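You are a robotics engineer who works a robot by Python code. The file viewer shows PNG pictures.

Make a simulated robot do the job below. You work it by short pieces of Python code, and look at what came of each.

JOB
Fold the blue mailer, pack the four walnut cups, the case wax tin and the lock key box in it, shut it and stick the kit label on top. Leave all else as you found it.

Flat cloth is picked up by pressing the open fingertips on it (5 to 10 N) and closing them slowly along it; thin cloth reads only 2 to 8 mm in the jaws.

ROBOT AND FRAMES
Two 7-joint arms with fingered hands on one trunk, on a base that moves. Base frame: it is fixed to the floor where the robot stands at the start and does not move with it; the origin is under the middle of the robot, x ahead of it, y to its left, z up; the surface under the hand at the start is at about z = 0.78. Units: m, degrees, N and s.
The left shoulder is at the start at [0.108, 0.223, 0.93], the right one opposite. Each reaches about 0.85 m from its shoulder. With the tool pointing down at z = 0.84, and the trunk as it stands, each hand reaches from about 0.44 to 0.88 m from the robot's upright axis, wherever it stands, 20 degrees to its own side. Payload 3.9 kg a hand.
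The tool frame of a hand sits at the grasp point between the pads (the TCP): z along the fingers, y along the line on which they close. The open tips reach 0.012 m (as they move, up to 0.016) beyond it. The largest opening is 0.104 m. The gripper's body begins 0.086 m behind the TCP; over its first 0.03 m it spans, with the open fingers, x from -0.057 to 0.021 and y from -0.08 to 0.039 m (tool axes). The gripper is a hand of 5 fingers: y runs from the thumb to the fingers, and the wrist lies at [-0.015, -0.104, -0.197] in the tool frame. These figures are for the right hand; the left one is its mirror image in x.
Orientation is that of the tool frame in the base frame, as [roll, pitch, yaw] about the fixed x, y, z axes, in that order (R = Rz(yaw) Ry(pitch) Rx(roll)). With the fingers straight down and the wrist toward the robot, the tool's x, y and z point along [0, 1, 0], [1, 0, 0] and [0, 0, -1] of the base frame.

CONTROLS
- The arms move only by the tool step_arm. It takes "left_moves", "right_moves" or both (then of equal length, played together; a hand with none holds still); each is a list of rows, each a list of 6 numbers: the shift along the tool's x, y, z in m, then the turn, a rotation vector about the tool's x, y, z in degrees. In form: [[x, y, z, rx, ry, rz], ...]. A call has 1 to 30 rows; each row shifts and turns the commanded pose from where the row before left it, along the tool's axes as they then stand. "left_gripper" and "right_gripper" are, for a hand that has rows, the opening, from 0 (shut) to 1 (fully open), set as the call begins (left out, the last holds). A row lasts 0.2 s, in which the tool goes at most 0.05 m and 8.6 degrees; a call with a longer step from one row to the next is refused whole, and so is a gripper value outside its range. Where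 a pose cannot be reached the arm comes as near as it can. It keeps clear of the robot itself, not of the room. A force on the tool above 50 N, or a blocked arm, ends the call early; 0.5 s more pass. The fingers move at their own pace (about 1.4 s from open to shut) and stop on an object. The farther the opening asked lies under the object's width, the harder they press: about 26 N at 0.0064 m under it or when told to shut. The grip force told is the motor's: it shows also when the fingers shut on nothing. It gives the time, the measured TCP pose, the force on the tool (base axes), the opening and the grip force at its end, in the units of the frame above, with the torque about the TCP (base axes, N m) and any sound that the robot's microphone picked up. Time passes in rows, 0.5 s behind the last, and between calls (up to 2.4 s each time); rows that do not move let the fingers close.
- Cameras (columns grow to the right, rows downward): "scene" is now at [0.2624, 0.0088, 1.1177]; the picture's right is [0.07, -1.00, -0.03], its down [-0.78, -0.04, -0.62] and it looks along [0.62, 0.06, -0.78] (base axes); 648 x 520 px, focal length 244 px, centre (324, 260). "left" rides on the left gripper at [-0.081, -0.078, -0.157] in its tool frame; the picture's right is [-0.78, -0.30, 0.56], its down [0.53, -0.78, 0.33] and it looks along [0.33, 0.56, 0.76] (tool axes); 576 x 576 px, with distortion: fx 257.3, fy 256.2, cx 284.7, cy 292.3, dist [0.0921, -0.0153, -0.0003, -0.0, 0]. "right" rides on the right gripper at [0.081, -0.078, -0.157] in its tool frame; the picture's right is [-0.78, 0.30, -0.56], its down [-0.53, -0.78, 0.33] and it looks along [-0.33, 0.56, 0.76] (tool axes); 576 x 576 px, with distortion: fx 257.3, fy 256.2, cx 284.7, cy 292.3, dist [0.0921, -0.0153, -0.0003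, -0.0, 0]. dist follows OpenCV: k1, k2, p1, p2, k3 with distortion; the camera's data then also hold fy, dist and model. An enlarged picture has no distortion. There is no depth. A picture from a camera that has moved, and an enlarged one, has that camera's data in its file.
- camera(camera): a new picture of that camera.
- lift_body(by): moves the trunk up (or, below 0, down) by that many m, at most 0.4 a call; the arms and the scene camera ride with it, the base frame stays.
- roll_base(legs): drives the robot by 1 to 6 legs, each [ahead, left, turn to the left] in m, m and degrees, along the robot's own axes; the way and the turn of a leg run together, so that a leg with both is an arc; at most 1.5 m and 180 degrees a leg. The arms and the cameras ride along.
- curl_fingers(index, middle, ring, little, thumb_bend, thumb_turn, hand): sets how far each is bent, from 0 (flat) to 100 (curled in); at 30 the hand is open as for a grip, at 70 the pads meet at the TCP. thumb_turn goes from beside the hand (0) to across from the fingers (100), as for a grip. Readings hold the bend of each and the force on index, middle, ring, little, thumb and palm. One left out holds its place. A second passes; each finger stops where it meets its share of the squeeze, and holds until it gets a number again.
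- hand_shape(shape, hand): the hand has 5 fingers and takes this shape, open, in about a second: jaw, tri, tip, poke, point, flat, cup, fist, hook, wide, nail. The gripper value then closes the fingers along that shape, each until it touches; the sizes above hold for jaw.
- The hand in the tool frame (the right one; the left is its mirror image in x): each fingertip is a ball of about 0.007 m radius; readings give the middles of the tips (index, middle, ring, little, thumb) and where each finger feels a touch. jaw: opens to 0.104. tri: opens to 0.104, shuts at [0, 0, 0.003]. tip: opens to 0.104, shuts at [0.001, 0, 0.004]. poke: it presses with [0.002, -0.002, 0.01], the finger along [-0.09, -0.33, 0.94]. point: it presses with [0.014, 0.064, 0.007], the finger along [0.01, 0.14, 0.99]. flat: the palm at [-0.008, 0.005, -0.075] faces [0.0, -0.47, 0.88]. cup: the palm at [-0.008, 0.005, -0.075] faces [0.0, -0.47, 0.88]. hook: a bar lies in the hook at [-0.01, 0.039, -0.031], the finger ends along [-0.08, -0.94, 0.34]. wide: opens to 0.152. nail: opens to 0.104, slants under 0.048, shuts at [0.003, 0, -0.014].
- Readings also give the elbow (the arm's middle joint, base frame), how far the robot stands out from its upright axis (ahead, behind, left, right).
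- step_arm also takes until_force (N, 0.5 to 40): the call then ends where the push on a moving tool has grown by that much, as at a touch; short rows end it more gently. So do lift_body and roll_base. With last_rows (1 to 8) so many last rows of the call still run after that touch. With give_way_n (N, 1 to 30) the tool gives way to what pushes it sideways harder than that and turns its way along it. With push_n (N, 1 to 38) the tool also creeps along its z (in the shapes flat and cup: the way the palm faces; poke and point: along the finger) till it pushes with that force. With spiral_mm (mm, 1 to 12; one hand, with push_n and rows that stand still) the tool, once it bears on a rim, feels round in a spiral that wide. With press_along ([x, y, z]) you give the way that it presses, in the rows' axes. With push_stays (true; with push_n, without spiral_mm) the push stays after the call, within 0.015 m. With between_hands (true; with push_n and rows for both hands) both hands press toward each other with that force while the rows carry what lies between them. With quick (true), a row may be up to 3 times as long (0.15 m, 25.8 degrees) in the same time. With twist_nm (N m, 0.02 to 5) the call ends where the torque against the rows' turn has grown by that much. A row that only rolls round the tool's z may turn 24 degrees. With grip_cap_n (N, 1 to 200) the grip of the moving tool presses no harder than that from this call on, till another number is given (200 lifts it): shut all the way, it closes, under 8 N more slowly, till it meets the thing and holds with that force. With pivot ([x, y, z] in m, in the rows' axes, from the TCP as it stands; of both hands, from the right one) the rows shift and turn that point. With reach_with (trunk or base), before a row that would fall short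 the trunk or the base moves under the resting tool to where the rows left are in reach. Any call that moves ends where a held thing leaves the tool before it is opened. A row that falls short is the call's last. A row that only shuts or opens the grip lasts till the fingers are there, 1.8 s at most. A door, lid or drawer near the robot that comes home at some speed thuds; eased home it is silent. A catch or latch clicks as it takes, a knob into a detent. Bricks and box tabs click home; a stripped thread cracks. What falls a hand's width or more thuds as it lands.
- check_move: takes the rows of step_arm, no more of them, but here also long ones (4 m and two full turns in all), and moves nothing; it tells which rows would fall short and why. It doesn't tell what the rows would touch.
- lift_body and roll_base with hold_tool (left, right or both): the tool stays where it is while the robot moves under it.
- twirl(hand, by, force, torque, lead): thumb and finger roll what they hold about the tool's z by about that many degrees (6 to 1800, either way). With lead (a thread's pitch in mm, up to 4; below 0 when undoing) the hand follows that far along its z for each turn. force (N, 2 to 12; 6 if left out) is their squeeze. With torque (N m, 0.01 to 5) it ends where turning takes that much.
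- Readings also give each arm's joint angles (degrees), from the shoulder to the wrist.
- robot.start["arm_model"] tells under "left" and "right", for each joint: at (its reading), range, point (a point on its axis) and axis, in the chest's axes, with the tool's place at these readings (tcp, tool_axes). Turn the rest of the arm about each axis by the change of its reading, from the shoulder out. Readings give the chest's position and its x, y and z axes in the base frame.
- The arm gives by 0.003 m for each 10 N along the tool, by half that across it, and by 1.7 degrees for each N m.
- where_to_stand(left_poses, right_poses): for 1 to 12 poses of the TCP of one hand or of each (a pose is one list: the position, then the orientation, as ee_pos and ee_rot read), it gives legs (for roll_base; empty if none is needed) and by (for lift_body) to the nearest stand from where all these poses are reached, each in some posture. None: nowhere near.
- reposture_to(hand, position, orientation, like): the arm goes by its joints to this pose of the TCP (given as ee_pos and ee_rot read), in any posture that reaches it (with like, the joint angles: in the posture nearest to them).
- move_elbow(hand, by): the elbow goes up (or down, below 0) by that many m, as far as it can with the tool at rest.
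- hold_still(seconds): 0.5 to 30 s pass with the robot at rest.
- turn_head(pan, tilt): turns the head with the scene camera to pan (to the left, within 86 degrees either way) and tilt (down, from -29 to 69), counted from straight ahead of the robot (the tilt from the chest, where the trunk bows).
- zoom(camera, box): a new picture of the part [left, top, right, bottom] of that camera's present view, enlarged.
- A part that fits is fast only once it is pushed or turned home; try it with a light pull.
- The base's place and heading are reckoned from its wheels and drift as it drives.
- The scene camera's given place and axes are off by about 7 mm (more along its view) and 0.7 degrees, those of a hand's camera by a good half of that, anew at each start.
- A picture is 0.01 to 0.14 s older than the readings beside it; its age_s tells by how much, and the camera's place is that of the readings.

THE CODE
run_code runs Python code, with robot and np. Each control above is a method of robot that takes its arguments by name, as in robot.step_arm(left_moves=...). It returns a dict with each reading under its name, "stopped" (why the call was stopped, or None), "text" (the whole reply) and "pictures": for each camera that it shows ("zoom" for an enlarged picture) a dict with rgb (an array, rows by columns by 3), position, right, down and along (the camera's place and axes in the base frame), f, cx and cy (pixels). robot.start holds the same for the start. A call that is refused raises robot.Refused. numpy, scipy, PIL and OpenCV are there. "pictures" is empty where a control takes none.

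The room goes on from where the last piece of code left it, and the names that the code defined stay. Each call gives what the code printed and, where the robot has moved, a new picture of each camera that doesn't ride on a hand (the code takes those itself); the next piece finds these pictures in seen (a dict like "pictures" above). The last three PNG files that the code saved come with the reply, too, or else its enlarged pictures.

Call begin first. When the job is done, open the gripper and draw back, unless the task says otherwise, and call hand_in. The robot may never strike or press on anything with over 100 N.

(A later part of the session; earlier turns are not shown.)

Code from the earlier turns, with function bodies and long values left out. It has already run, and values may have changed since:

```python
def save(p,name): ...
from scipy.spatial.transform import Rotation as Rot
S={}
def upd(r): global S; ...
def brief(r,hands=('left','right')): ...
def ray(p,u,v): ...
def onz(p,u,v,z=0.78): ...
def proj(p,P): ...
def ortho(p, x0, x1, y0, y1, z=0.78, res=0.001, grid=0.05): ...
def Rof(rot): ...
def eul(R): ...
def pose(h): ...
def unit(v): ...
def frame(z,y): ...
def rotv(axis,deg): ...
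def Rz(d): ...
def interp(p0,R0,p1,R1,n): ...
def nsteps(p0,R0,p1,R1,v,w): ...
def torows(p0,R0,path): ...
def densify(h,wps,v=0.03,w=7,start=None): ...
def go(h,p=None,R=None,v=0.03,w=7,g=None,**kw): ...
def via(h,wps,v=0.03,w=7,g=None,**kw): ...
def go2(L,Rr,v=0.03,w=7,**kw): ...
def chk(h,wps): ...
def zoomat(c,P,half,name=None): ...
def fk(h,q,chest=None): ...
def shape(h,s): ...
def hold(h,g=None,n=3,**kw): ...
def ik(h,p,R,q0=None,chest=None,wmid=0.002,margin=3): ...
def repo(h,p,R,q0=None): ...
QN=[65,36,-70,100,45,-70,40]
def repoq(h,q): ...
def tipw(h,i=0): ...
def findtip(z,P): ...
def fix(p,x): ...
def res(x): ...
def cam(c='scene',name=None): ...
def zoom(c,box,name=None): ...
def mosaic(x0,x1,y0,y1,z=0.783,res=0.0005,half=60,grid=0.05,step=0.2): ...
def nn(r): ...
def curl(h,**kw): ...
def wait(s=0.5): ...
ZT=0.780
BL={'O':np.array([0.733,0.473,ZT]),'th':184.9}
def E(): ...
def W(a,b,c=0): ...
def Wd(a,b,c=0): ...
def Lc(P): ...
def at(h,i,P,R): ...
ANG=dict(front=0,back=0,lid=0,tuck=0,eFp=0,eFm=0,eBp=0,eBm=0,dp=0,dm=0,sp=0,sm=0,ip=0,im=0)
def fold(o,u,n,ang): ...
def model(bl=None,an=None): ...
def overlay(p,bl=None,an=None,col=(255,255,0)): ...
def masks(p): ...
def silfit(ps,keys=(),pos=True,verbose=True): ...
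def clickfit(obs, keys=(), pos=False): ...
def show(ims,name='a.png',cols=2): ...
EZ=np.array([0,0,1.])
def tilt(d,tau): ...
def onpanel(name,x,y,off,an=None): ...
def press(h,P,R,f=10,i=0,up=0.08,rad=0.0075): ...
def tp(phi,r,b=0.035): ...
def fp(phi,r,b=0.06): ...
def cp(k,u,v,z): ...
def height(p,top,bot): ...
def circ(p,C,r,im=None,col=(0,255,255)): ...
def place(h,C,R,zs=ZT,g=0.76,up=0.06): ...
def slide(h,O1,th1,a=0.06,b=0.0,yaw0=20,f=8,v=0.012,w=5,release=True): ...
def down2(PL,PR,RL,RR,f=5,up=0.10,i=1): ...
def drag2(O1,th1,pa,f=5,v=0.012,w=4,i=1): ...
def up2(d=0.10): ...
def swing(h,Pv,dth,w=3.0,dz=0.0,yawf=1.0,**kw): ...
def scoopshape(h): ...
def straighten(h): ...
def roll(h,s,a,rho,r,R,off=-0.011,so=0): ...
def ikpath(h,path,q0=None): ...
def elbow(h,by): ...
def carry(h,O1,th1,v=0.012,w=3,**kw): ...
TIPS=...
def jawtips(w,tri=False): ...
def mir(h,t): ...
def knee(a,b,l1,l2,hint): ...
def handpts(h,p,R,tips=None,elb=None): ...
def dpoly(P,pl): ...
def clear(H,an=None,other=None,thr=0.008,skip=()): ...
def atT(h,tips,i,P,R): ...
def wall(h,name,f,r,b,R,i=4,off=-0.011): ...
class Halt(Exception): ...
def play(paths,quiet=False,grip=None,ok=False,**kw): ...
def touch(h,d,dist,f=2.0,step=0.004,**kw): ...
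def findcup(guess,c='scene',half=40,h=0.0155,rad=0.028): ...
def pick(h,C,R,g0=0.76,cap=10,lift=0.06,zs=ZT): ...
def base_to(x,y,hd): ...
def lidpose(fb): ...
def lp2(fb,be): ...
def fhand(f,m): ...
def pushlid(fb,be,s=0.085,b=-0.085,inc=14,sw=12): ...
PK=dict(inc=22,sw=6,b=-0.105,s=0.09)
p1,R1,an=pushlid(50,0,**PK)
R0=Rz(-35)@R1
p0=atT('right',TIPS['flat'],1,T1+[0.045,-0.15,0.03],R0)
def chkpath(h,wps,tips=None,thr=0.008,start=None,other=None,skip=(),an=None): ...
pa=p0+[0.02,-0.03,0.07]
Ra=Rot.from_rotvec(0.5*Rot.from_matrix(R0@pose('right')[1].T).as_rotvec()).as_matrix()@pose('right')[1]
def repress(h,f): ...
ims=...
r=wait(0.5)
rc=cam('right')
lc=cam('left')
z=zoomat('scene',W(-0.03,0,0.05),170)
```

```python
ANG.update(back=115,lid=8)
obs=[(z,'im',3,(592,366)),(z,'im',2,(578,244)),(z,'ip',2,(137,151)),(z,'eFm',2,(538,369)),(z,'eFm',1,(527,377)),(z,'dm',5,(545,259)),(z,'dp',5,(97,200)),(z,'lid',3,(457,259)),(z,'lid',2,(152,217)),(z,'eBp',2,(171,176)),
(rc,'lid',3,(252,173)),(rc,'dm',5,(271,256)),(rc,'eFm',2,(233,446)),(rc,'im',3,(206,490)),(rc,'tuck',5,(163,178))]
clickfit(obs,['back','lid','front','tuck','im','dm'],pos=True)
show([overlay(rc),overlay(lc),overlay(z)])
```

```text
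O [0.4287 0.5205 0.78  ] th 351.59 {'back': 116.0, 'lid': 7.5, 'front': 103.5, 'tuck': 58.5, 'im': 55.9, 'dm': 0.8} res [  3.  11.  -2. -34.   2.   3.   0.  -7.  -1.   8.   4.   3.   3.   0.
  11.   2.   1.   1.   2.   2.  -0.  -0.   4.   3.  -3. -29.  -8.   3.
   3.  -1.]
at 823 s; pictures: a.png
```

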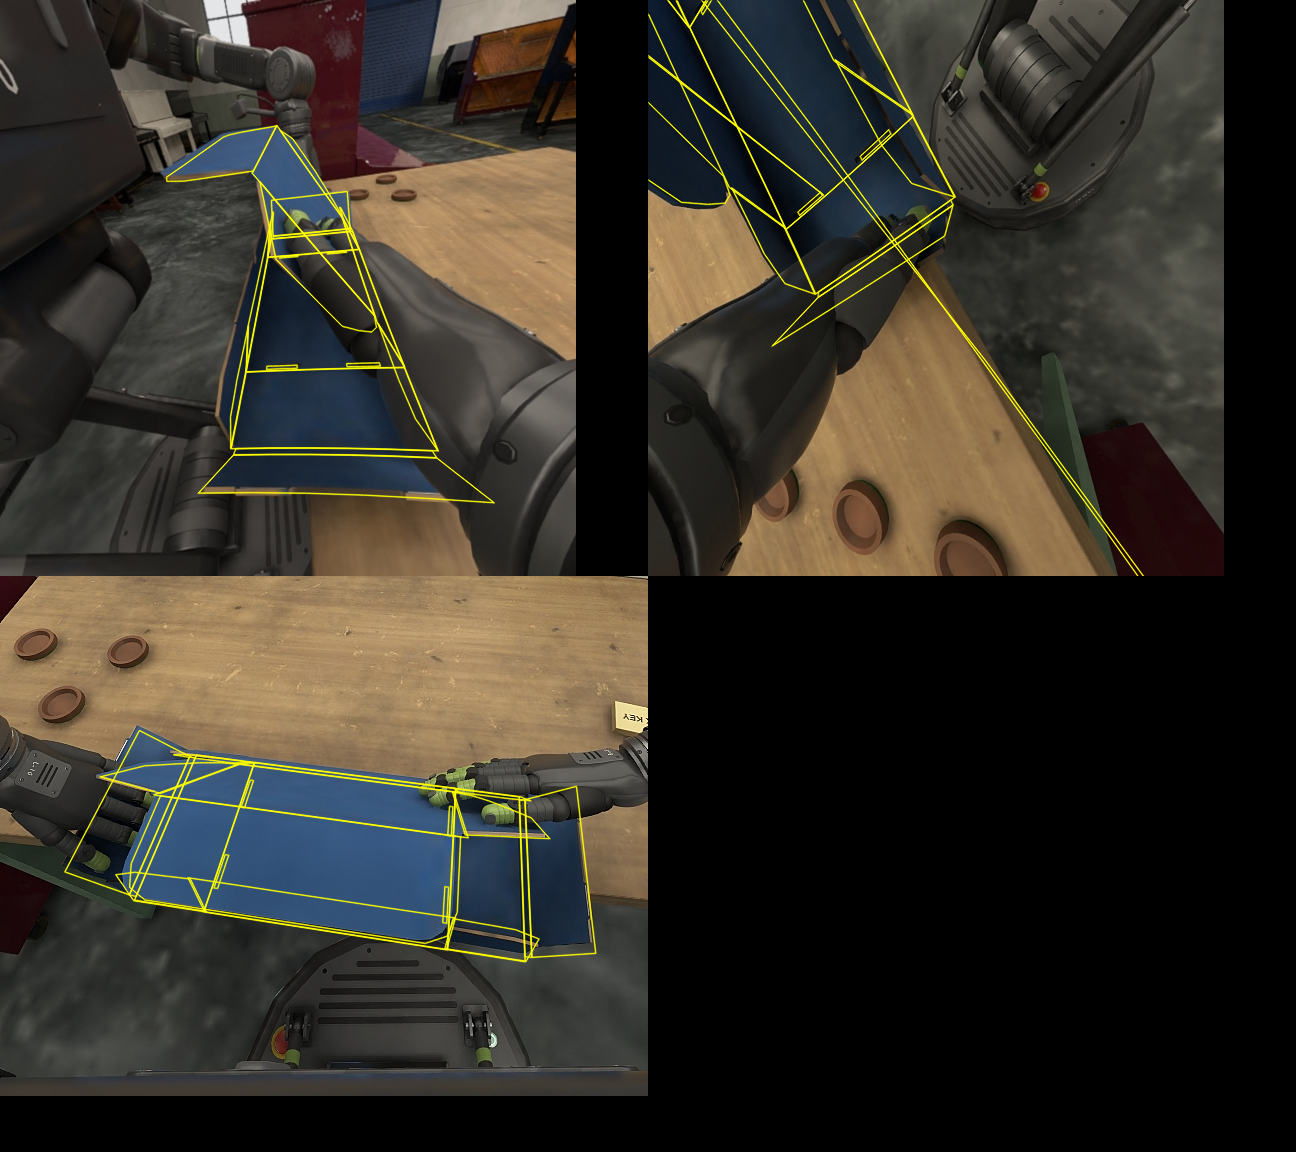

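```python
ANG.update(front=90,dm=0)
obs=[(z,'im',3,(592,366)),(z,'ip',2,(137,151)),(z,'eFm',2,(538,369)),(z,'eFm',1,(527,377)),(z,'dm',5,(545,259)),(z,'dp',5,(97,200)),(z,'lid',3,(457,259)),(z,'eBp',2,(171,176)),
(rc,'lid',3,(252,173)),(rc,'dm',5,(271,256)),(rc,'eFm',2,(217,415)),(rc,'eFm',1,(234,447)),(rc,'im',3,(206,490)),(rc,'tuck',5,(163,178))]
clickfit(obs,['back','lid','front','tuck','im'],pos=True)
via('right',[pushlid(*s,**PK)[:2] for s in ((108,8),(100,6),(92,4),(84,2),(76,0),(68,0),(62,0))],v=0.012,until_force=7)
ANG.update(back=73,lid=0)
p,R=pose('right'); T=tipw('right',1); R0=Rz(-35)@R; p0=atT('right',TIPS['flat'],1,T+[0.03,-0.16,0.03],R0)
go('right',p0,R0,v=0.015,w=5); go('right',[0.52,0.15,1.03],tilt([1,0.5,0],20),quiet=True)
z=zoomat('scene',W(0.05,0,0.05),200); silfit([z],['back']); show([overlay(z)]); print(S['right_joint angles'])
```

```text
O [0.4328 0.5226 0.78  ] th 351.77 {'back': 119.2, 'lid': 4.5, 'front': 90.9, 'tuck': 56.7, 'im': 55.1} res [ 0.  5.  1.  1. -1.  3. -4.  3.  0.  2.  0.  2.  7.  3.  0.  2.  1.  2.
  7.  3.  3. -2.  1. -2.  1. -1.  4. -2.]
right t=831.7 pos=[0.535, 0.3136, 0.9737] err=[ 1.6 -1.2  1.6]mm 0.4deg F=[0.1, -0.6, -0.3] w=0.0 ff=[0.1, 0.0, 0.0, 0.1, 0.1, 0.1] touch=None
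right t=833.9 pos=[0.5288, 0.1982, 1.003] err=[-1.2 -2.   0.1]mm 0.3deg F=[-0.1, 0.9, 0.6] w=0.0 ff=[0.1, 0.0, 0.1, 0.0, 0.1, 0.0] touch=None
O [0.434  0.5241 0.78  ] th 351.32 {'back': np.float64(86.3)}
[-6.9, 60.8, 41.8, 138.0, 83.3, -73.0, 5.8]
at 838 s; pictures: scene, a.png
```

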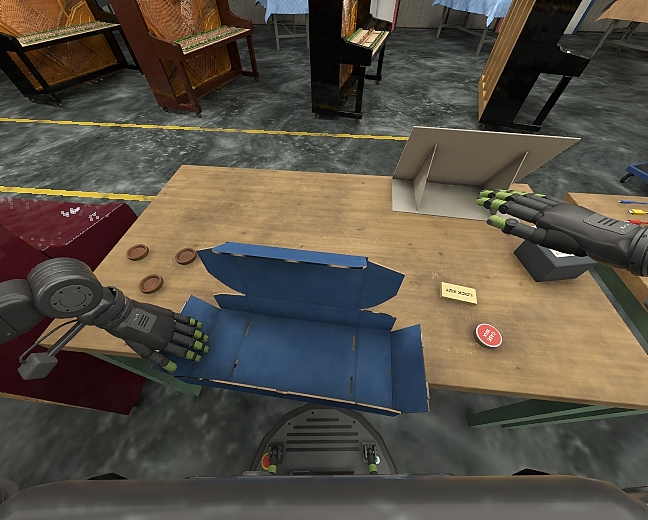

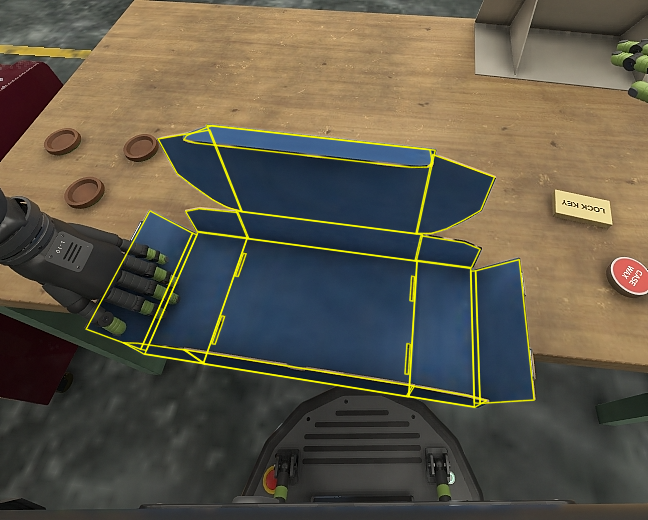

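```python
go('left',pose('left')[0]+[0,0.015,0.10],v=0.015,quiet=True)
go('left',[0.46,0.90,1.0],tilt([1,-0.8,0],10),quiet=True)
base_to(-0.05,0.52,0)
RL=tilt([1,-0.55,0],15); RR=tilt([1,0.55,0],15)
z=zoomat('scene',W(0.05,0,0.05),150); silfit([z],['back'])
def fpush(h,b,R,a=-0.0875-0.0105): return at(h,1,W(a,b,0.02),R)
for h,b,R in (('left',0.09,RL),('right',-0.09,RR)):
    print(clear(handpts(h,fpush(h,b,R),R),thr=0.01)); ikpath(h,[(fpush(h,b,R,-0.125),R)])
go2((fpush('left',0.09,RL,-0.125)+[0,0.06,0.13],RL),(fpush('right',-0.09,RR,-0.125)+[0,-0.06,0.13],RR),quiet=True)
go2((fpush('left',0.09,RL,-0.125),RL),(fpush('right',-0.09,RR,-0.125),RR),v=0.02)
go2((fpush('left',0.09,RL),RL),(fpush('right',-0.09,RR),RR),v=0.008,until_force=4)
BL['O']=np.array([0.525,0.52,ZT]); BL['th']=358.5
go2((fpush('left',0.09,RL),RL),(fpush('right',-0.09,RR),RR),v=0.006,until_force=4)
go2((fpush('left',0.09,RL,-0.125),RL),(fpush('right',-0.09,RR,-0.125),RR),v=0.015,quiet=True)
go2((pose('left')[0]+[0,0.15,0.15],RL),(pose('right')[0]+[0,-0.15,0.15],RR),quiet=True)
z=zoomat('scene',W(0.05,0,0.05),140); silfit([z],['back']); show([z,overlay(z)]); print(S['left_joint angles'],S['right_joint angles'])
```

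```text
base [-0.0412, 0.5195, -0.3] None
O [0.4329 0.5284 0.78  ] th 351.14 {'back': np.float64(86.4)}
{'f2d/front': -1, 'f1d/front': 0, 'f2d/eFp': 7}
[0.234 0.674 0.759] [ 41.  70. -97. 141. 157.  51. -98.] 3.1 0.5 elbow [0.06 1.04 1.03]
{'f2d/front': -6, 'f3d/front': 8, 'f1d/front': 0, 'f2d/eFm': 6, 'f3d/eFm': 1}
[0.205 0.422 0.753] [ 12.  55. -72. 141. -23. -58.  63.] 8.5 0.9 elbow [0.01 0.04 0.93]
left t=845.7 pos=[0.2511, 0.9047, 0.9744] err=[ 16.8 170.5  85.8]mm 8.6deg F=[-0.2, -0.3, 0.8] w=0.0962 ff=[0.1, 0.1, 0.1, 0.0, 0.0, 0.1] touch=None
right t=845.7 pos=[0.2972, 0.2308, 1.0072] err=[  92.  -131.2  123.8]mm 4.7deg F=[0.3, -0.4, -0.3] w=0.0 ff=[0.0, 0.0, 0.0, 0.0, 0.1, 0.0] touch=None
  NOTE: ['right hand out of reach, approached as far as the arm can: row 2 (row 2: joint 4 at its end (1 is at the shoulder); short by 0.015 m and 0.0 degrees)']
Traceback (most recent call last):
  File "code74", line 10, in <module>
    go2((fpush('left',0.09,RL,-0.125)+[0,0.06,0.13],RL),(fpush('right',-0.09,RR,-0.125)+[0,-0.06,0.13],RR),quiet=True)
    ~~~^^^^^^^^^^^^^^^^^^^^^^^^^^^^^^^^^^^^^^^^^^^^^^^^^^^^^^^^^^^^^^^^^^^^^^^^^^^^^^^^^^^^^^^^^^^^^^^^^^^^^^^^^^^^^^^
  File "code7", line 55, in go2
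    return play({h:interp(*st[h],*t[h],n) for h in t},**kw)
  File "code50", line 11, in play
    if bad: raise Halt(str(r['stopped']))
            ^^^^^^^^^^^^^^^^^^^^^^^^^^^^^
Halt: None
at 846 s; pictures: scene, 705_zoom.png
```

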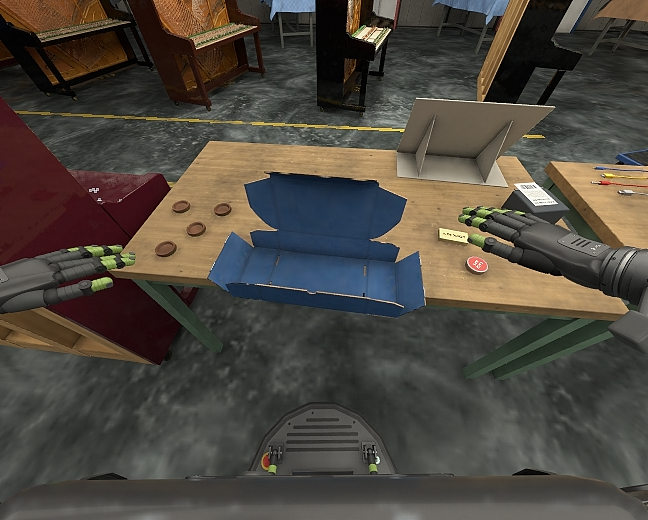

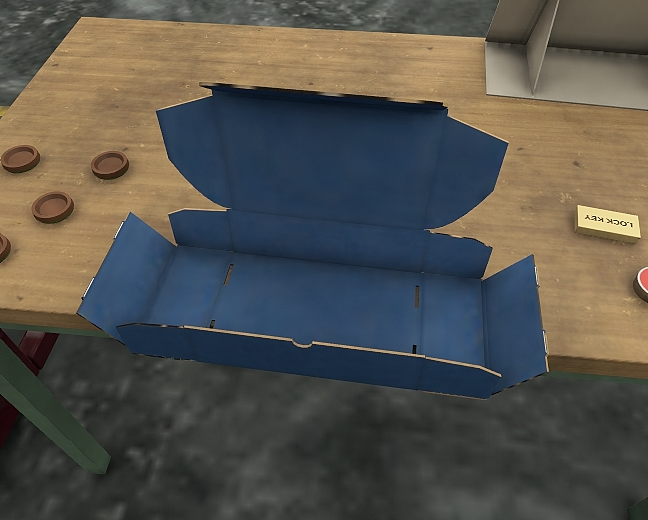

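```python
base_to(-0.22,0.52,0); upd(robot.turn_head(pan=0,tilt=42))
z=zoomat('scene',W(0.05,0,0.05),120); silfit([z],['back'])
RL=tilt(Rz(-14)@[1,0,0],12); RR=tilt(Rz(5)@[1,0,0],12)
for h,b,R in (('left',0.09,RL),('right',-0.09,RR)):
    print(clear(handpts(h,fpush(h,b,R),R),thr=0.01)); ikpath(h,[(fpush(h,b,R,-0.125),R)])
go2((fpush('left',0.09,RL,-0.125)+[0,0.03,0.06],RL),(fpush('right',-0.09,RR,-0.125)+[0,-0.03,0.06],RR),quiet=True)
go2((fpush('left',0.09,RL,-0.125),RL),(fpush('right',-0.09,RR,-0.125),RR),v=0.02)
go2((fpush('left',0.09,RL),RL),(fpush('right',-0.09,RR),RR),v=0.008,until_force=4)
BL['O']=np.array([0.525,0.52,ZT]); BL['th']=358.5
go2((fpush('left',0.09,RL),RL),(fpush('right',-0.09,RR),RR),v=0.006,until_force=4)
go2((fpush('left',0.09,RL,-0.125),RL),(fpush('right',-0.09,RR,-0.125),RR),v=0.015,quiet=True)
go2((pose('left')[0]+[0,0.18,0.13],RL),(pose('right')[0]+[0,-0.18,0.13],RR),quiet=True)
z=zoomat('scene',W(0.05,0,0.05),110); silfit([z],['back']); show([z,overlay(z)]); print(S['left_joint angles'],S['right_joint angles'])
```

```text
base [-0.2268, 0.5227, -0.8] None
O [0.4315 0.5269 0.78  ] th 351.07 {'back': np.float64(86.4)}
{'f2d/front': 5, 'f1d/front': 0}
[0.225 0.649 0.764] [  95.   40. -144.  119.  161.   55.  -50.] 12.4 10.6 elbow [0.06 0.94 1.12]
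{'f2d/front': 3, 'f1d/front': 0}
[0.194 0.46  0.759] [ 16.  19. -46. 120. -12. -79.  45.] 0.0 0.0 elbow [-0.12  0.21  0.83]
left t=849.6 pos=[0.0847, 0.8826, 0.9607] err=[-139.8  203.7  136.6]mm 20.6deg F=[-0.9, -0.2, -0.2] w=0.0962 ff=[0.0, 0.0, 0.1, 0.1, 0.1, 0.1] touch=None
right t=849.6 pos=[0.1206, 0.2309, 1.0057] err=[ -73.7 -199.1  187.1]mm 23.0deg F=[-0.2, -0.3, 0.6] w=0.0 ff=[0.2, 0.0, 0.0, 0.0, 0.1, 0.0] touch=None
  NOTE: ['right hand out of reach, approached as far as the arm can: row 1 (row 1: joint 4 at its end (1 is at the shoulder); short by 0.024 m and 2.0 degrees)']
Traceback (most recent call last):
  File "code75", line 7, in <module>
    go2((fpush('left',0.09,RL,-0.125)+[0,0.03,0.06],RL),(fpush('right',-0.09,RR,-0.125)+[0,-0.03,0.06],RR),quiet=True)
    ~~~^^^^^^^^^^^^^^^^^^^^^^^^^^^^^^^^^^^^^^^^^^^^^^^^^^^^^^^^^^^^^^^^^^^^^^^^^^^^^^^^^^^^^^^^^^^^^^^^^^^^^^^^^^^^^^^
  File "code7", line 55, in go2
    return play({h:interp(*st[h],*t[h],n) for h in t},**kw)
  File "code50", line 11, in play
    if bad: raise Halt(str(r['stopped']))
            ^^^^^^^^^^^^^^^^^^^^^^^^^^^^^
Halt: None
at 850 s; pictures: scene, 711_zoom.png
```

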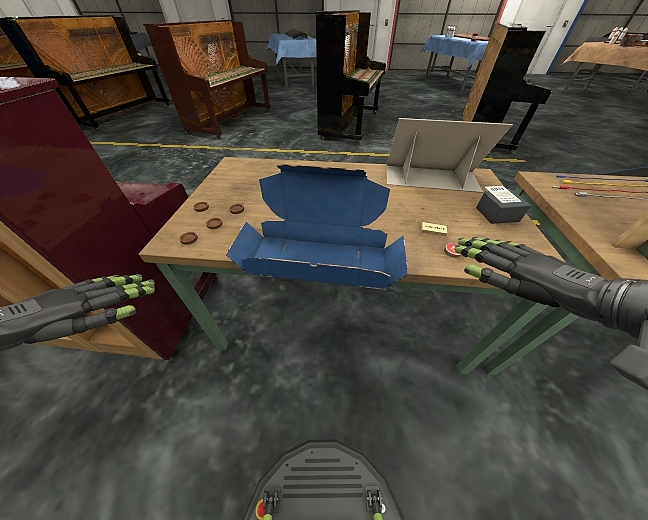

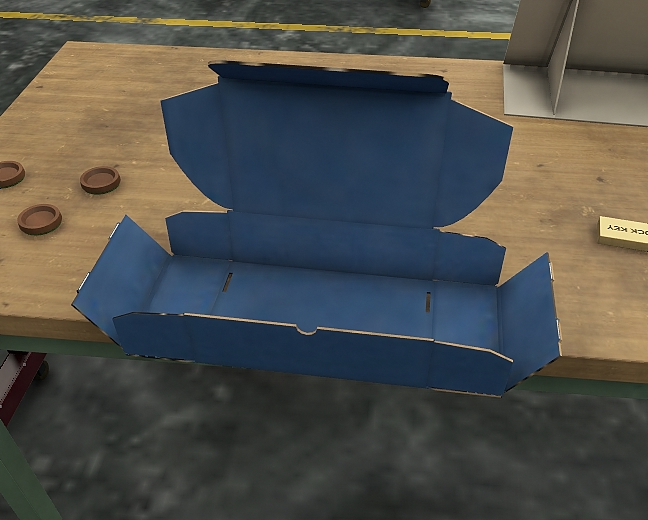

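```python
go2(([0.24,0.80,0.95],None),([0.25,0.25,0.95],None),quiet=True)
def sane(h,q0=QN):
    q=S[h+'_joint angles']; print(h,q)
    if q[1]>86 or q[5]>0 or q[2]>10: repo(h,*pose(h),q0)
sane('left'); sane('right')
go2((fpush('left',0.09,RL,-0.125)+[0,0.03,0.06],RL),(fpush('right',-0.09,RR,-0.125)+[0,-0.03,0.06],RR),quiet=True)
go2((fpush('left',0.09,RL,-0.125),RL),(fpush('right',-0.09,RR,-0.125),RR),v=0.02)
go2((fpush('left',0.09,RL),RL),(fpush('right',-0.09,RR),RR),v=0.008,until_force=4)
BL['O']=np.array([0.525,0.52,ZT]); BL['th']=358.5
go2((fpush('left',0.09,RL),RL),(fpush('right',-0.09,RR),RR),v=0.006,until_force=4)
go2((fpush('left',0.09,RL,-0.125),RL),(fpush('right',-0.09,RR,-0.125),RR),v=0.015,quiet=True)
go2((pose('left')[0]+[0,0.18,0.13],RL),(pose('right')[0]+[0,-0.18,0.13],RR),quiet=True)
z=zoomat('scene',W(0.05,0,0.05),110); silfit([z],['back']); show([z,overlay(z)]); print(S['left_joint angles'],S['right_joint angles'])
```

```text
left [45.2, 75.6, -35.8, 117.9, 81.3, -52.3, 2.7]
right [23.4, 61.9, -10.6, 123.1, 62.8, -57.2, 10.5]
left t=855.9 pos=[0.2258, 0.6472, 0.764] err=[ 1.3 -1.7 -0.1]mm 0.2deg F=[-0.3, 0.6, 0.2] w=0.0962 ff=[0.0, 0.0, 0.0, 0.0, 0.1, 0.1] touch=None
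right t=855.9 pos=[0.198, 0.456, 0.7608] err=[ 3.7 -4.   2.2]mm 0.3deg F=[0.1, 0.7, -0.5] w=0.0 ff=[0.0, 0.0, 0.0, 0.0, 0.1, 0.0] touch=None
left t=857.4 pos=[0.2498, 0.6461, 0.7634] err=[-1.4  1.4 -0.7]mm 0.2deg F=[0.4, -0.2, -0.3] w=0.0962 ff=[0.0, 0.1, 0.0, 0.0, 0.0, 0.0] touch=None
right t=857.4 pos=[0.2208, 0.4583, 0.7603] err=[-0.2  2.5  1.7]mm 0.6deg F=[0.0, 1.0, 1.0] w=0.0 ff=[0.1, 0.0, 0.0, 0.1, 0.1, 0.0] touch=None
left t=862.8 pos=[0.3316, 0.6261, 0.7653] err=[-0.3 -0.1  1.2]mm 0.2deg F=[0.1, -0.8, 0.3] w=0.0962 ff=[0.0, 0.0, 0.1, 0.1, 0.0, 0.1] touch=None
right t=862.8 pos=[0.3245, 0.4331, 0.7575] err=[-0.4 -2.1 -1.1]mm 0.3deg F=[-0.1, 0.1, -0.4] w=0.0 ff=[0.0, 0.1, 0.1, 0.0, 0.1, 0.1] touch=None
O [0.5227 0.5154 0.78  ] th 358.7 {'back': np.float64(83.0)}
[44.5, 62.7, -41.0, 112.7, 49.3, -56.4, 30.5] [32.3, 46.5, -23.1, 117.5, 33.5, -74.4, 31.9]
at 866 s; pictures: scene, a.png
```

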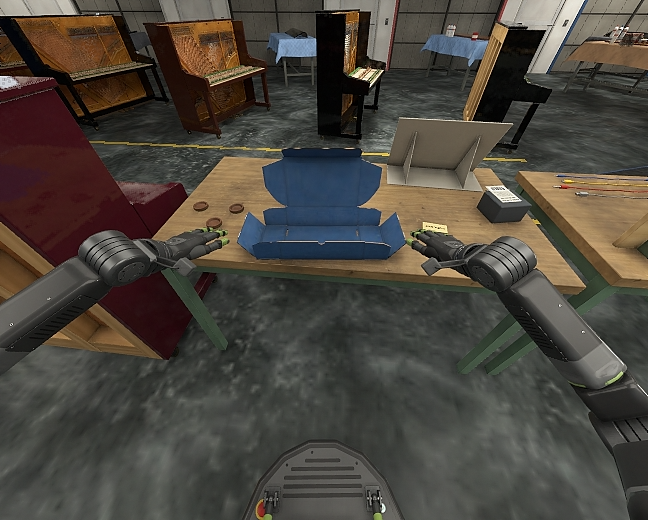

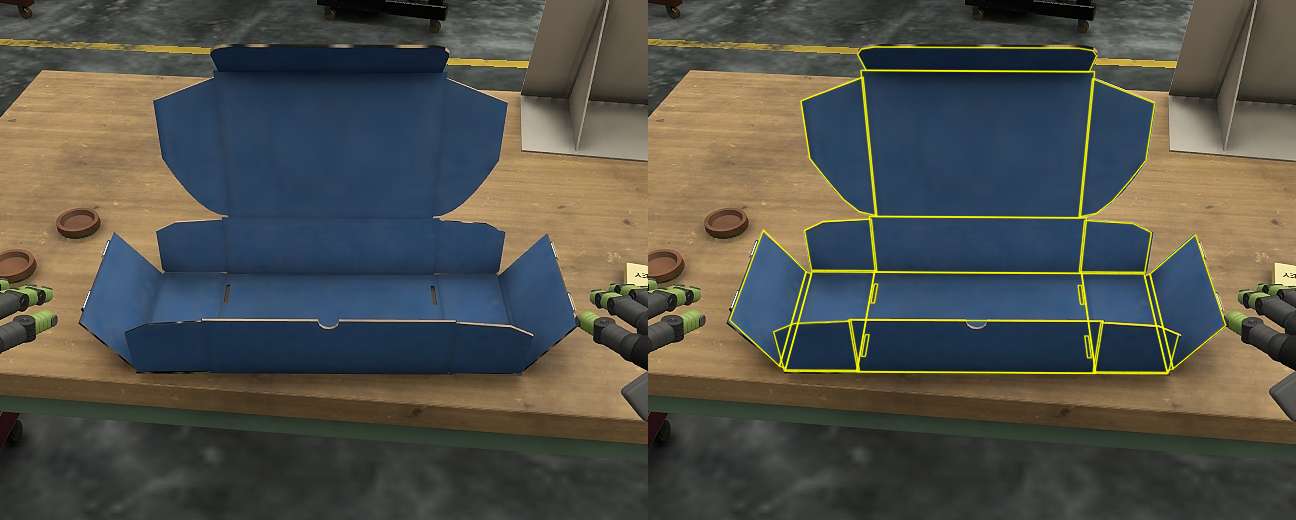

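```python
go2(([0.30,0.85,1.0],None),([0.30,0.22,1.05],tilt([1,0.3,0],0)),quiet=True)
base_to(-0.06,0.54,0); upd(robot.turn_head(pan=0,tilt=42))
z=zoomat('scene',W(0.05,0,0.08),140); silfit([z],['back','tuck'])
Rr=tilt(Rz(8)@Wd(1,0),-15)
def toppush(fb,be,off=-0.0105):
    an={'back':fb,'lid':be,'tuck':ANG['tuck']+be*0.4}; return at('right',1,onpanel('tuck',0.02,-0.015,off,an),Rr),Rr,an
b0=ANG['back']
st=[(b0,0),(95,3),(110,6),(122,8),(135,8)]
for s in st: p,R,an=toppush(*s); print(s,clear(handpts('right',p,R),an,thr=0.01))
ikpath('right',[(toppush(b0,0)[0]+[0,0,0.06],Rr)]+[toppush(*s)[:2] for s in st])
```

```text
base [-0.0527, 0.5409, -0.9] None
O [0.5231 0.5139 0.78  ] th 358.61 {'back': np.float64(83.2), 'tuck': np.float64(56.0)}
(np.float64(83.17678132955456), 0) {'f2d/tuck': 2, 'f0d/tuck': -3, 'thd/tuck': 3, 'f3d/tuck': 5, 'f1d/tuck': 0}
(95, 3) {'f2d/tuck': 4, 'f0d/tuck': 1, 'f1d/tuck': -1}
(110, 6) {'f2d/tuck': 5, 'f0d/tuck': 5, 'f1d/tuck': -1}
(122, 8) {'f2d/tuck': 6, 'f0d/tuck': 8, 'f1d/tuck': -1}
(135, 8) {'f2d/tuck': 7, 'f1d/tuck': -1}
[0.524 0.494 1.116] [117.  12. -92.  60.  93. -87.  41.] 0.0 0.0 elbow [0.27 0.26 1.26]
[0.524 0.494 1.056] [111.  15. -92.  67.  88. -83.  46.] 0.0 0.0 elbow [0.28 0.25 1.22]
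[0.459 0.496 1.053] [115.  21. -94.  86.  90. -83.  58.] 0.0 0.0 elbow [0.26 0.21 1.24]
[0.384 0.498 1.027] [116.  26. -96. 105.  89. -82.  73.] 0.0 0.0 elbow [0.25 0.19 1.24]
[0.333 0.499 0.993] [115.  27. -97. 118.  86. -81.  84.] 0.0 0.0 elbow [0.25 0.18 1.24]
[0.292 0.5   0.949] [ 112.   27. -100.  127.   79.  -80.   94.] 0.0 0.0 elbow [0.26 0.18 1.22]
at 870 s; pictures: scene, 728_zoom.png
```

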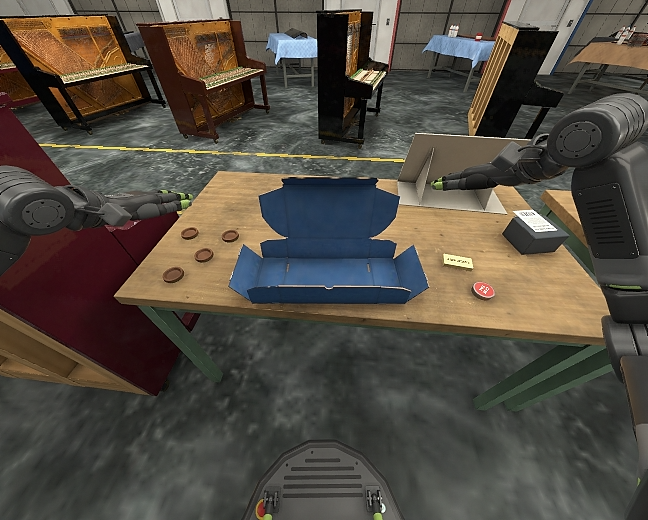

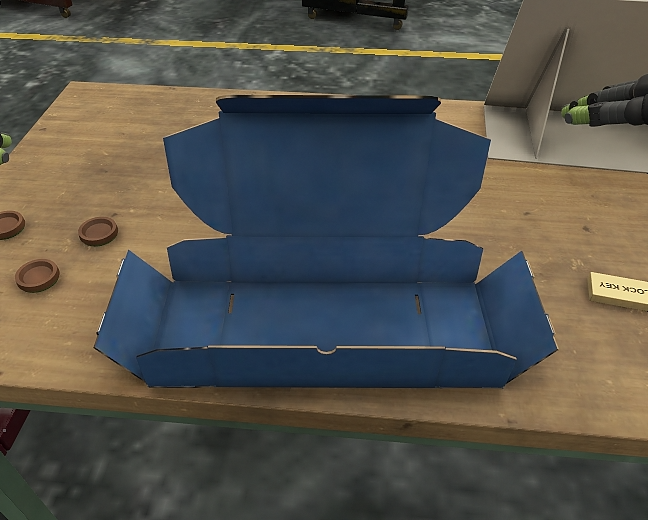

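```python
go('left',[0.45,0.86,0.93],tilt(Rz(-105)@[1,0,0],30),quiet=True)
p,R,_=toppush(b0,0)
via('right',[([0.42,0.25,1.14],Rr),(p+[0.02,0,0.06],Rr),(p+[0.01,0,0.012],Rr)],quiet=True); print(S['right_joint angles'])
ims=[]
for ss in (((b0,0),(89,2),(95,3),(102,5),(110,6)),((116,7),(122,8),(127,8),(132,8))):
    via('right',[toppush(*s)[:2] for s in ss],v=0.010,until_force=6); print(S['right_joint angles'])
    a=dict(ANG);a.update(toppush(*ss[-1])[2]); ims+=[overlay(zoomat('scene',W(0.0,0,0.05),140),an=a),overlay(cam('left'),an=a)]
show(ims)
```

```text
[100.3, 12.9, -72.3, 65.1, 72.1, -94.1, 42.3]
right t=885.9 pos=[0.385, 0.4979, 1.0285] err=[1.1 0.2 1.1]mm 0.4deg F=[-0.3, -0.6, 1.8] w=0.0 ff=[0.0, 1.4, 0.0, 0.0, 0.0, 0.0] touch=[None, [-0.0112, 0.108, -0.0145], None, None, None]
[95.1, 24.4, -71.9, 106.2, 74.7, -100.9, 69.9]
right t=890.9 pos=[0.2961, 0.5016, 0.9605] err=[-2.4  0.9  1.7]mm 0.4deg F=[0.2, -0.2, 0.8] w=0.0 ff=[0.1, 0.8, 0.1, 0.0, 0.0, 0.0] touch=[None, [-0.0113, 0.1084, -0.0116], None, None, None]
[91.9, 27.3, -79.7, 126.3, 71.9, -98.2, 88.4]
at 891 s; pictures: scene, a.png
```

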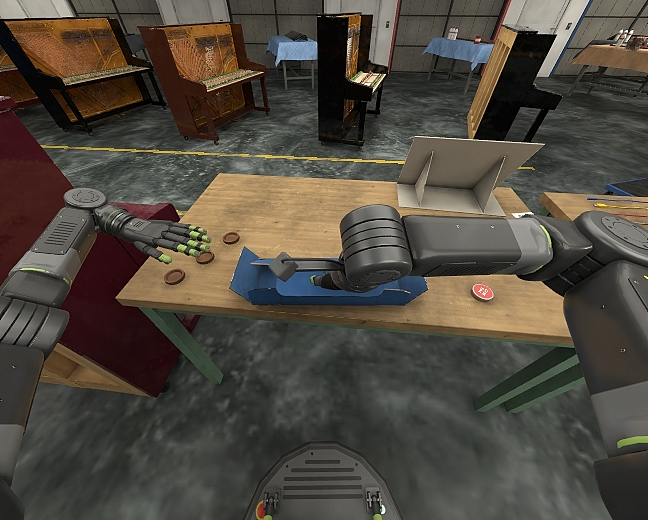

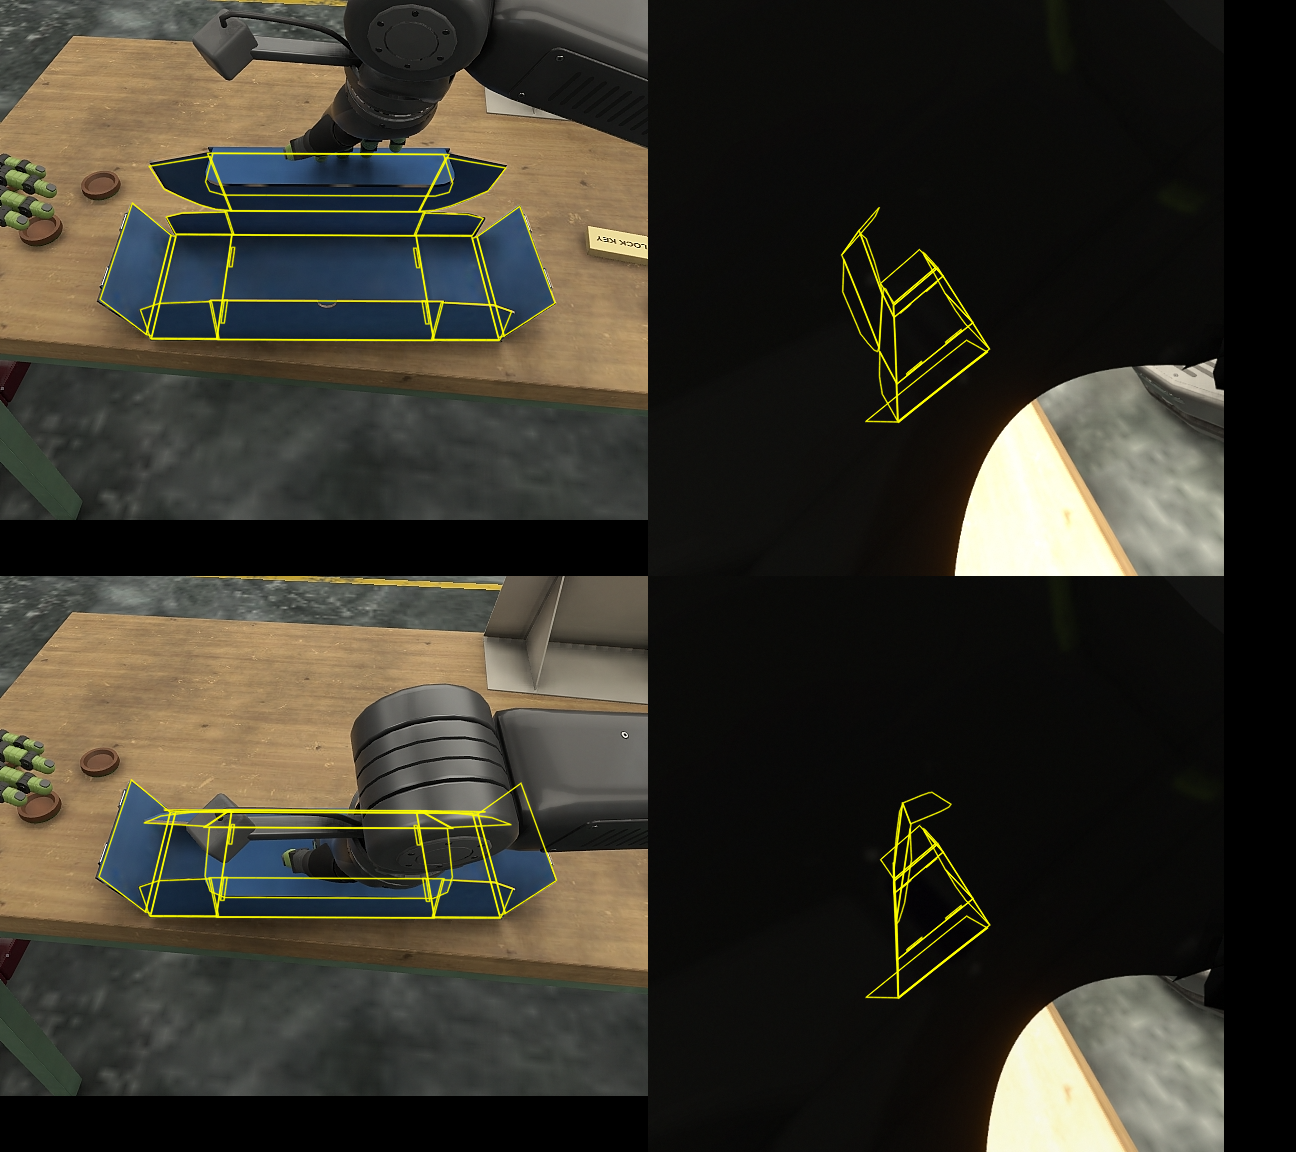

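```python
print(S['left_joint angles'])
via('right',[toppush(*s)[:2] for s in ((124,6),(116,5),(108,3),(100,2),(92,0),(86,0))],v=0.012,until_force=6)
p,R=pose('right'); via('right',[(p+[0.015,0,0.06],R),(p+[-0.05,-0.25,0.06],R)],quiet=True)
go('left',[0.42,0.86,0.95],tilt(Rz(-55)@[1,0,0],10),quiet=True)
ANG['back']=90
z=zoomat('scene',W(0.05,0,0.08),140); silfit([z],['back','lid','tuck']); show([z,overlay(z),cam('left')]); print(S['left_joint angles'],S['right_joint angles'])
```

```text
[69.7, 41.3, -42.8, 38.2, 121.0, -115.0, -97.5]
right t=901.2 pos=[0.5158, 0.4957, 1.0558] err=[ 2.7  0.3 -2.7]mm 0.3deg F=[0.1, 0.6, 0.2] w=0.0 ff=[0.0, 0.0, 0.0, 0.0, 0.0, 0.0] touch=None
O [0.5315 0.515  0.78  ] th 358.87 {'back': np.float64(103.1), 'lid': np.float64(-0.2), 'tuck': np.float64(59.1)}
[48.1, 73.3, -37.4, 100.9, 107.3, -60.9, -38.2] [103.2, 48.5, -68.3, 84.5, 82.8, -100.0, 27.0]
at 906 s; pictures: scene, a.png
```

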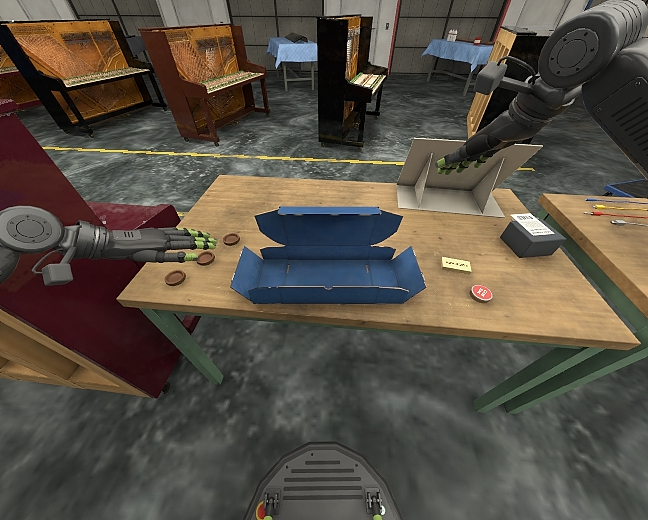

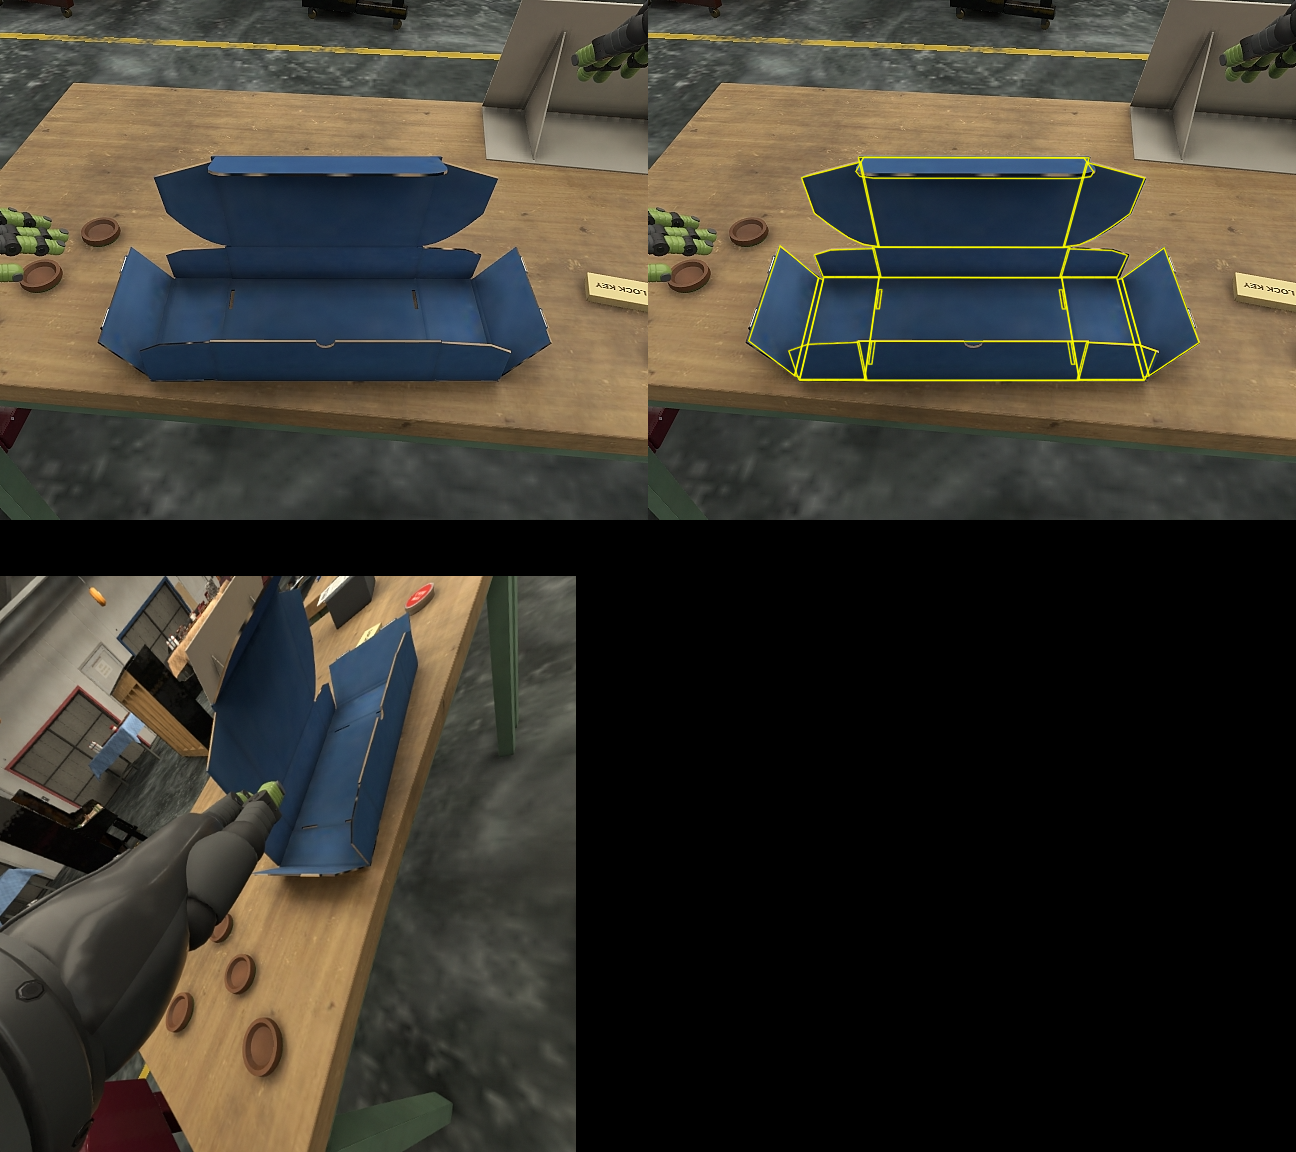

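```python
ANG['lid']=0
Rl=tilt(Rz(-15)@Wd(1,0),36)
def backpush(fb): return at('left',1,onpanel('lid',0.115,0.03,0.008,{'back':fb,'lid':-2}),Rl),Rl
for f in (115,103,90,78): print(f,clear(handpts('left',*backpush(f)),{'back':min(f,103)},thr=0.012))
via('left',[(backpush(120)[0]+[-0.02,0.1,0],Rl),backpush(120),backpush(108)],quiet=True); print(S['left_joint angles'])
via('left',[backpush(f) for f in (103,97,91,85,79)],v=0.008,until_force=4)
a=dict(ANG);a['back']=80; ims=[overlay(zoomat('scene',W(0.05,0,0.08),140),an=a)]
via('left',[backpush(f) for f in (88,96,104,115)],v=0.012,quiet=True); go('left',backpush(118)[0]+[-0.03,0.25,0],quiet=True)
ANG['back']=93
z=zoomat('scene',W(0.05,0,0.08),140); silfit([z],['back']); show(ims+[overlay(z)])
```

```text
115 {}
103 {'f2d/lid': -1, 'f1d/lid': -4}
90 {'f2d/lid': 0, 'f1d/lid': -4}
78 {'f2d/lid': 0, 'f1d/lid': -4}
[30.6, 18.6, -44.7, 114.3, -10.9, -59.6, 42.2]
left t=914.7 pos=[0.5771, 0.5525, 0.8989] err=[-1.4 -1.2  1.2]mm 0.2deg F=[-0.4, 0.7, 0.2] w=0.0962 ff=[0.0, 0.3, 0.1, 0.0, 0.1, 0.0] touch=None
O [0.5323 0.5152 0.78  ] th 358.48 {'back': np.float64(84.0)}
at 920 s; pictures: scene, a.png
```

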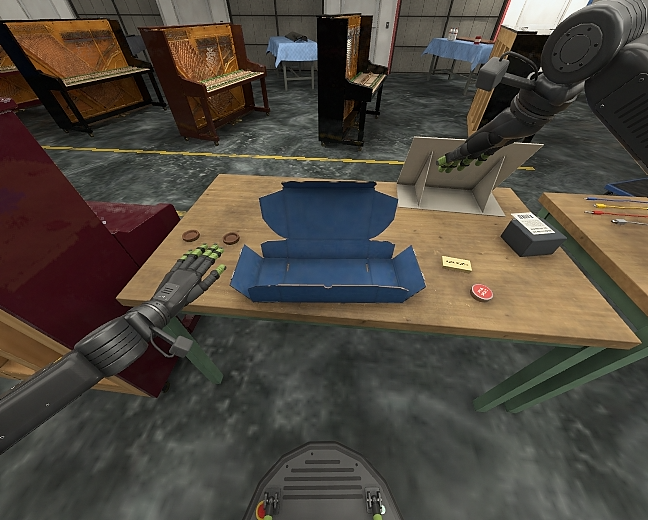

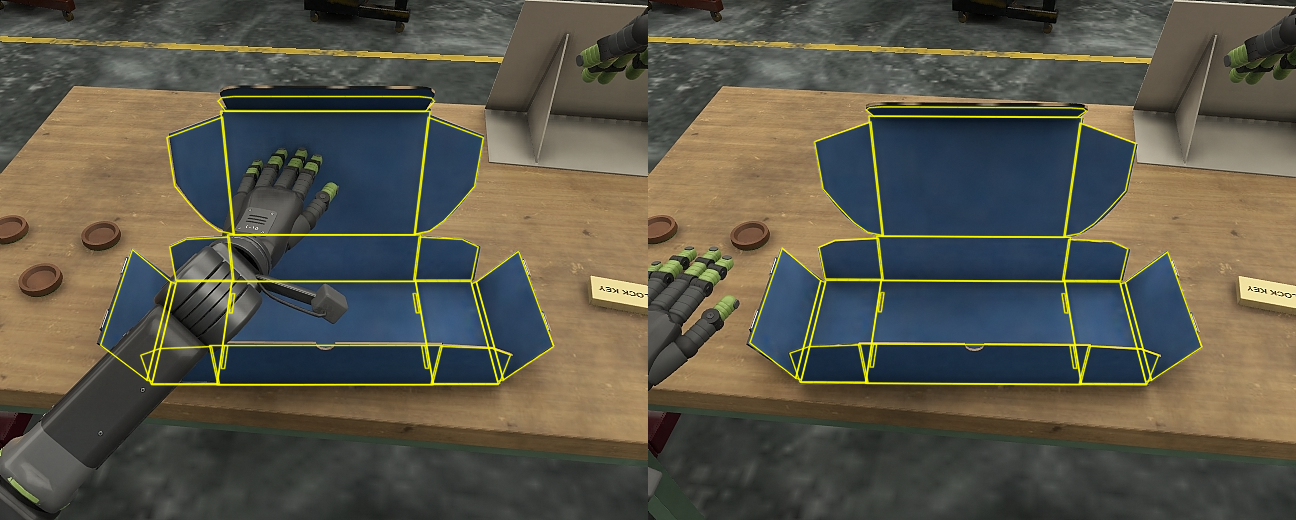

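```python
ANG['tuck']=56
def hd(a): return Rz(a)@Wd(1,0)
def earpose(h,q,th,tau=-22,hgt=0.036,an0=None):
    s=1 if h=='left' else -1; nm='e'+q+('p' if s>0 else 'm'); an={nm:th}; an.update(an0 or {})
    if q=='F': head=np.interp(th,[0,60,100,135],[-25,-70,-95,-105]); i=1; r=0.060
    else: head=np.interp(th,[0,20,60,100,135],[-100,-95,-75,-58,-45]); i=0; r=np.interp(th,[0,40],[0.070,0.066])
    R=tilt(hd(s*head),tau)
    return atT(h,TIPS['flat'],i,onpanel(nm,r,hgt+(0.008 if i==0 else 0),-0.011,an),R),R,an
Rh=tilt(hd(62),3); ph=atT('right',TIPS['poke'],0,W(-0.03,-0.025,0.0105),Rh); HR=handpts('right',ph,Rh,TIPS['poke']); print(clear(HR,{'back':92},thr=0.015))
for q in 'FB':
    for th in (0,20,40,60,80,100,120,135):
        p,R,an=earpose('left',q,th,an0={'back':90}); print(q,th,clear(handpts('left',p,R,TIPS['flat']),an,HR,thr=0.008))
```

```text
{'f0d/bottom': -1, 'f0d/table': 2}
F 0 {'f2d/eFp': -4, 'f1d/eFp': 0, 'hands': (179, 'f0p', 'f0p')}
F 20 {'f2d/eFp': -2, 'f1d/eFp': 0, 'f3d/ip': 7, 'hands': (176, 'f0p', 'f0p')}
F 40 {'f2d/eFp': 0, 'f1d/eFp': 0, 'hands': (168, 'f0p', 'f0p')}
F 60 {'f2d/eFp': 2, 'f1d/eFp': 0, 'hands': (157, 'f0p', 'f0p')}
F 80 {'f2d/eFp': 5, 'f0d/eFp': 8, 'f1d/eFp': 0, 'hands': (137, 'f1d', 'f1p')}
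F 100 {'f2d/eFp': 8, 'f0d/eFp': 5, 'f1d/eFp': 0, 'hands': (116, 'f1d', 'f1p')}
F 120 {'f0d/eFp': -1, 'f1d/eFp': 0, 'hands': (95, 'f2d', 'f1p')}
F 135 {'thd/front': 6, 'f0d/eFp': -5, 'thd/eFp': 6, 'f1d/eFp': 0, 'hands': (79, 'f2d', 'f1p')}
B 0 {'f0d/eBp': 0, 'hands': (209, 'f0d', 'f1p')}
B 20 {'f0d/eBp': 0, 'hands': (197, 'f0d', 'f1p')}
B 40 {'f0d/eBp': 0, 'hands': (180, 'f0d', 'f1p')}
B 60 {'f0d/eBp': 0, 'hands': (161, 'f0d', 'f1p')}
B 80 {'f0d/eBp': 0, 'f1d/eBp': 7, 'hands': (139, 'f0d', 'f1p')}
B 100 {'f0d/eBp': 0, 'f1d/eBp': 2, 'hands': (115, 'f0d', 'f1p')}
B 120 {'f2d/eBp': 6, 'f0d/eBp': 0, 'f1d/eBp': -3, 'hands': (93, 'thd', 'f0p')}
B 135 {'f2d/eBp': -1, 'f0d/eBp': 0, 'f1d/eBp': -7, 'hands': (75, 'thd', 'f1p')}
at 920 s; pictures: none, as the robot has not moved
```

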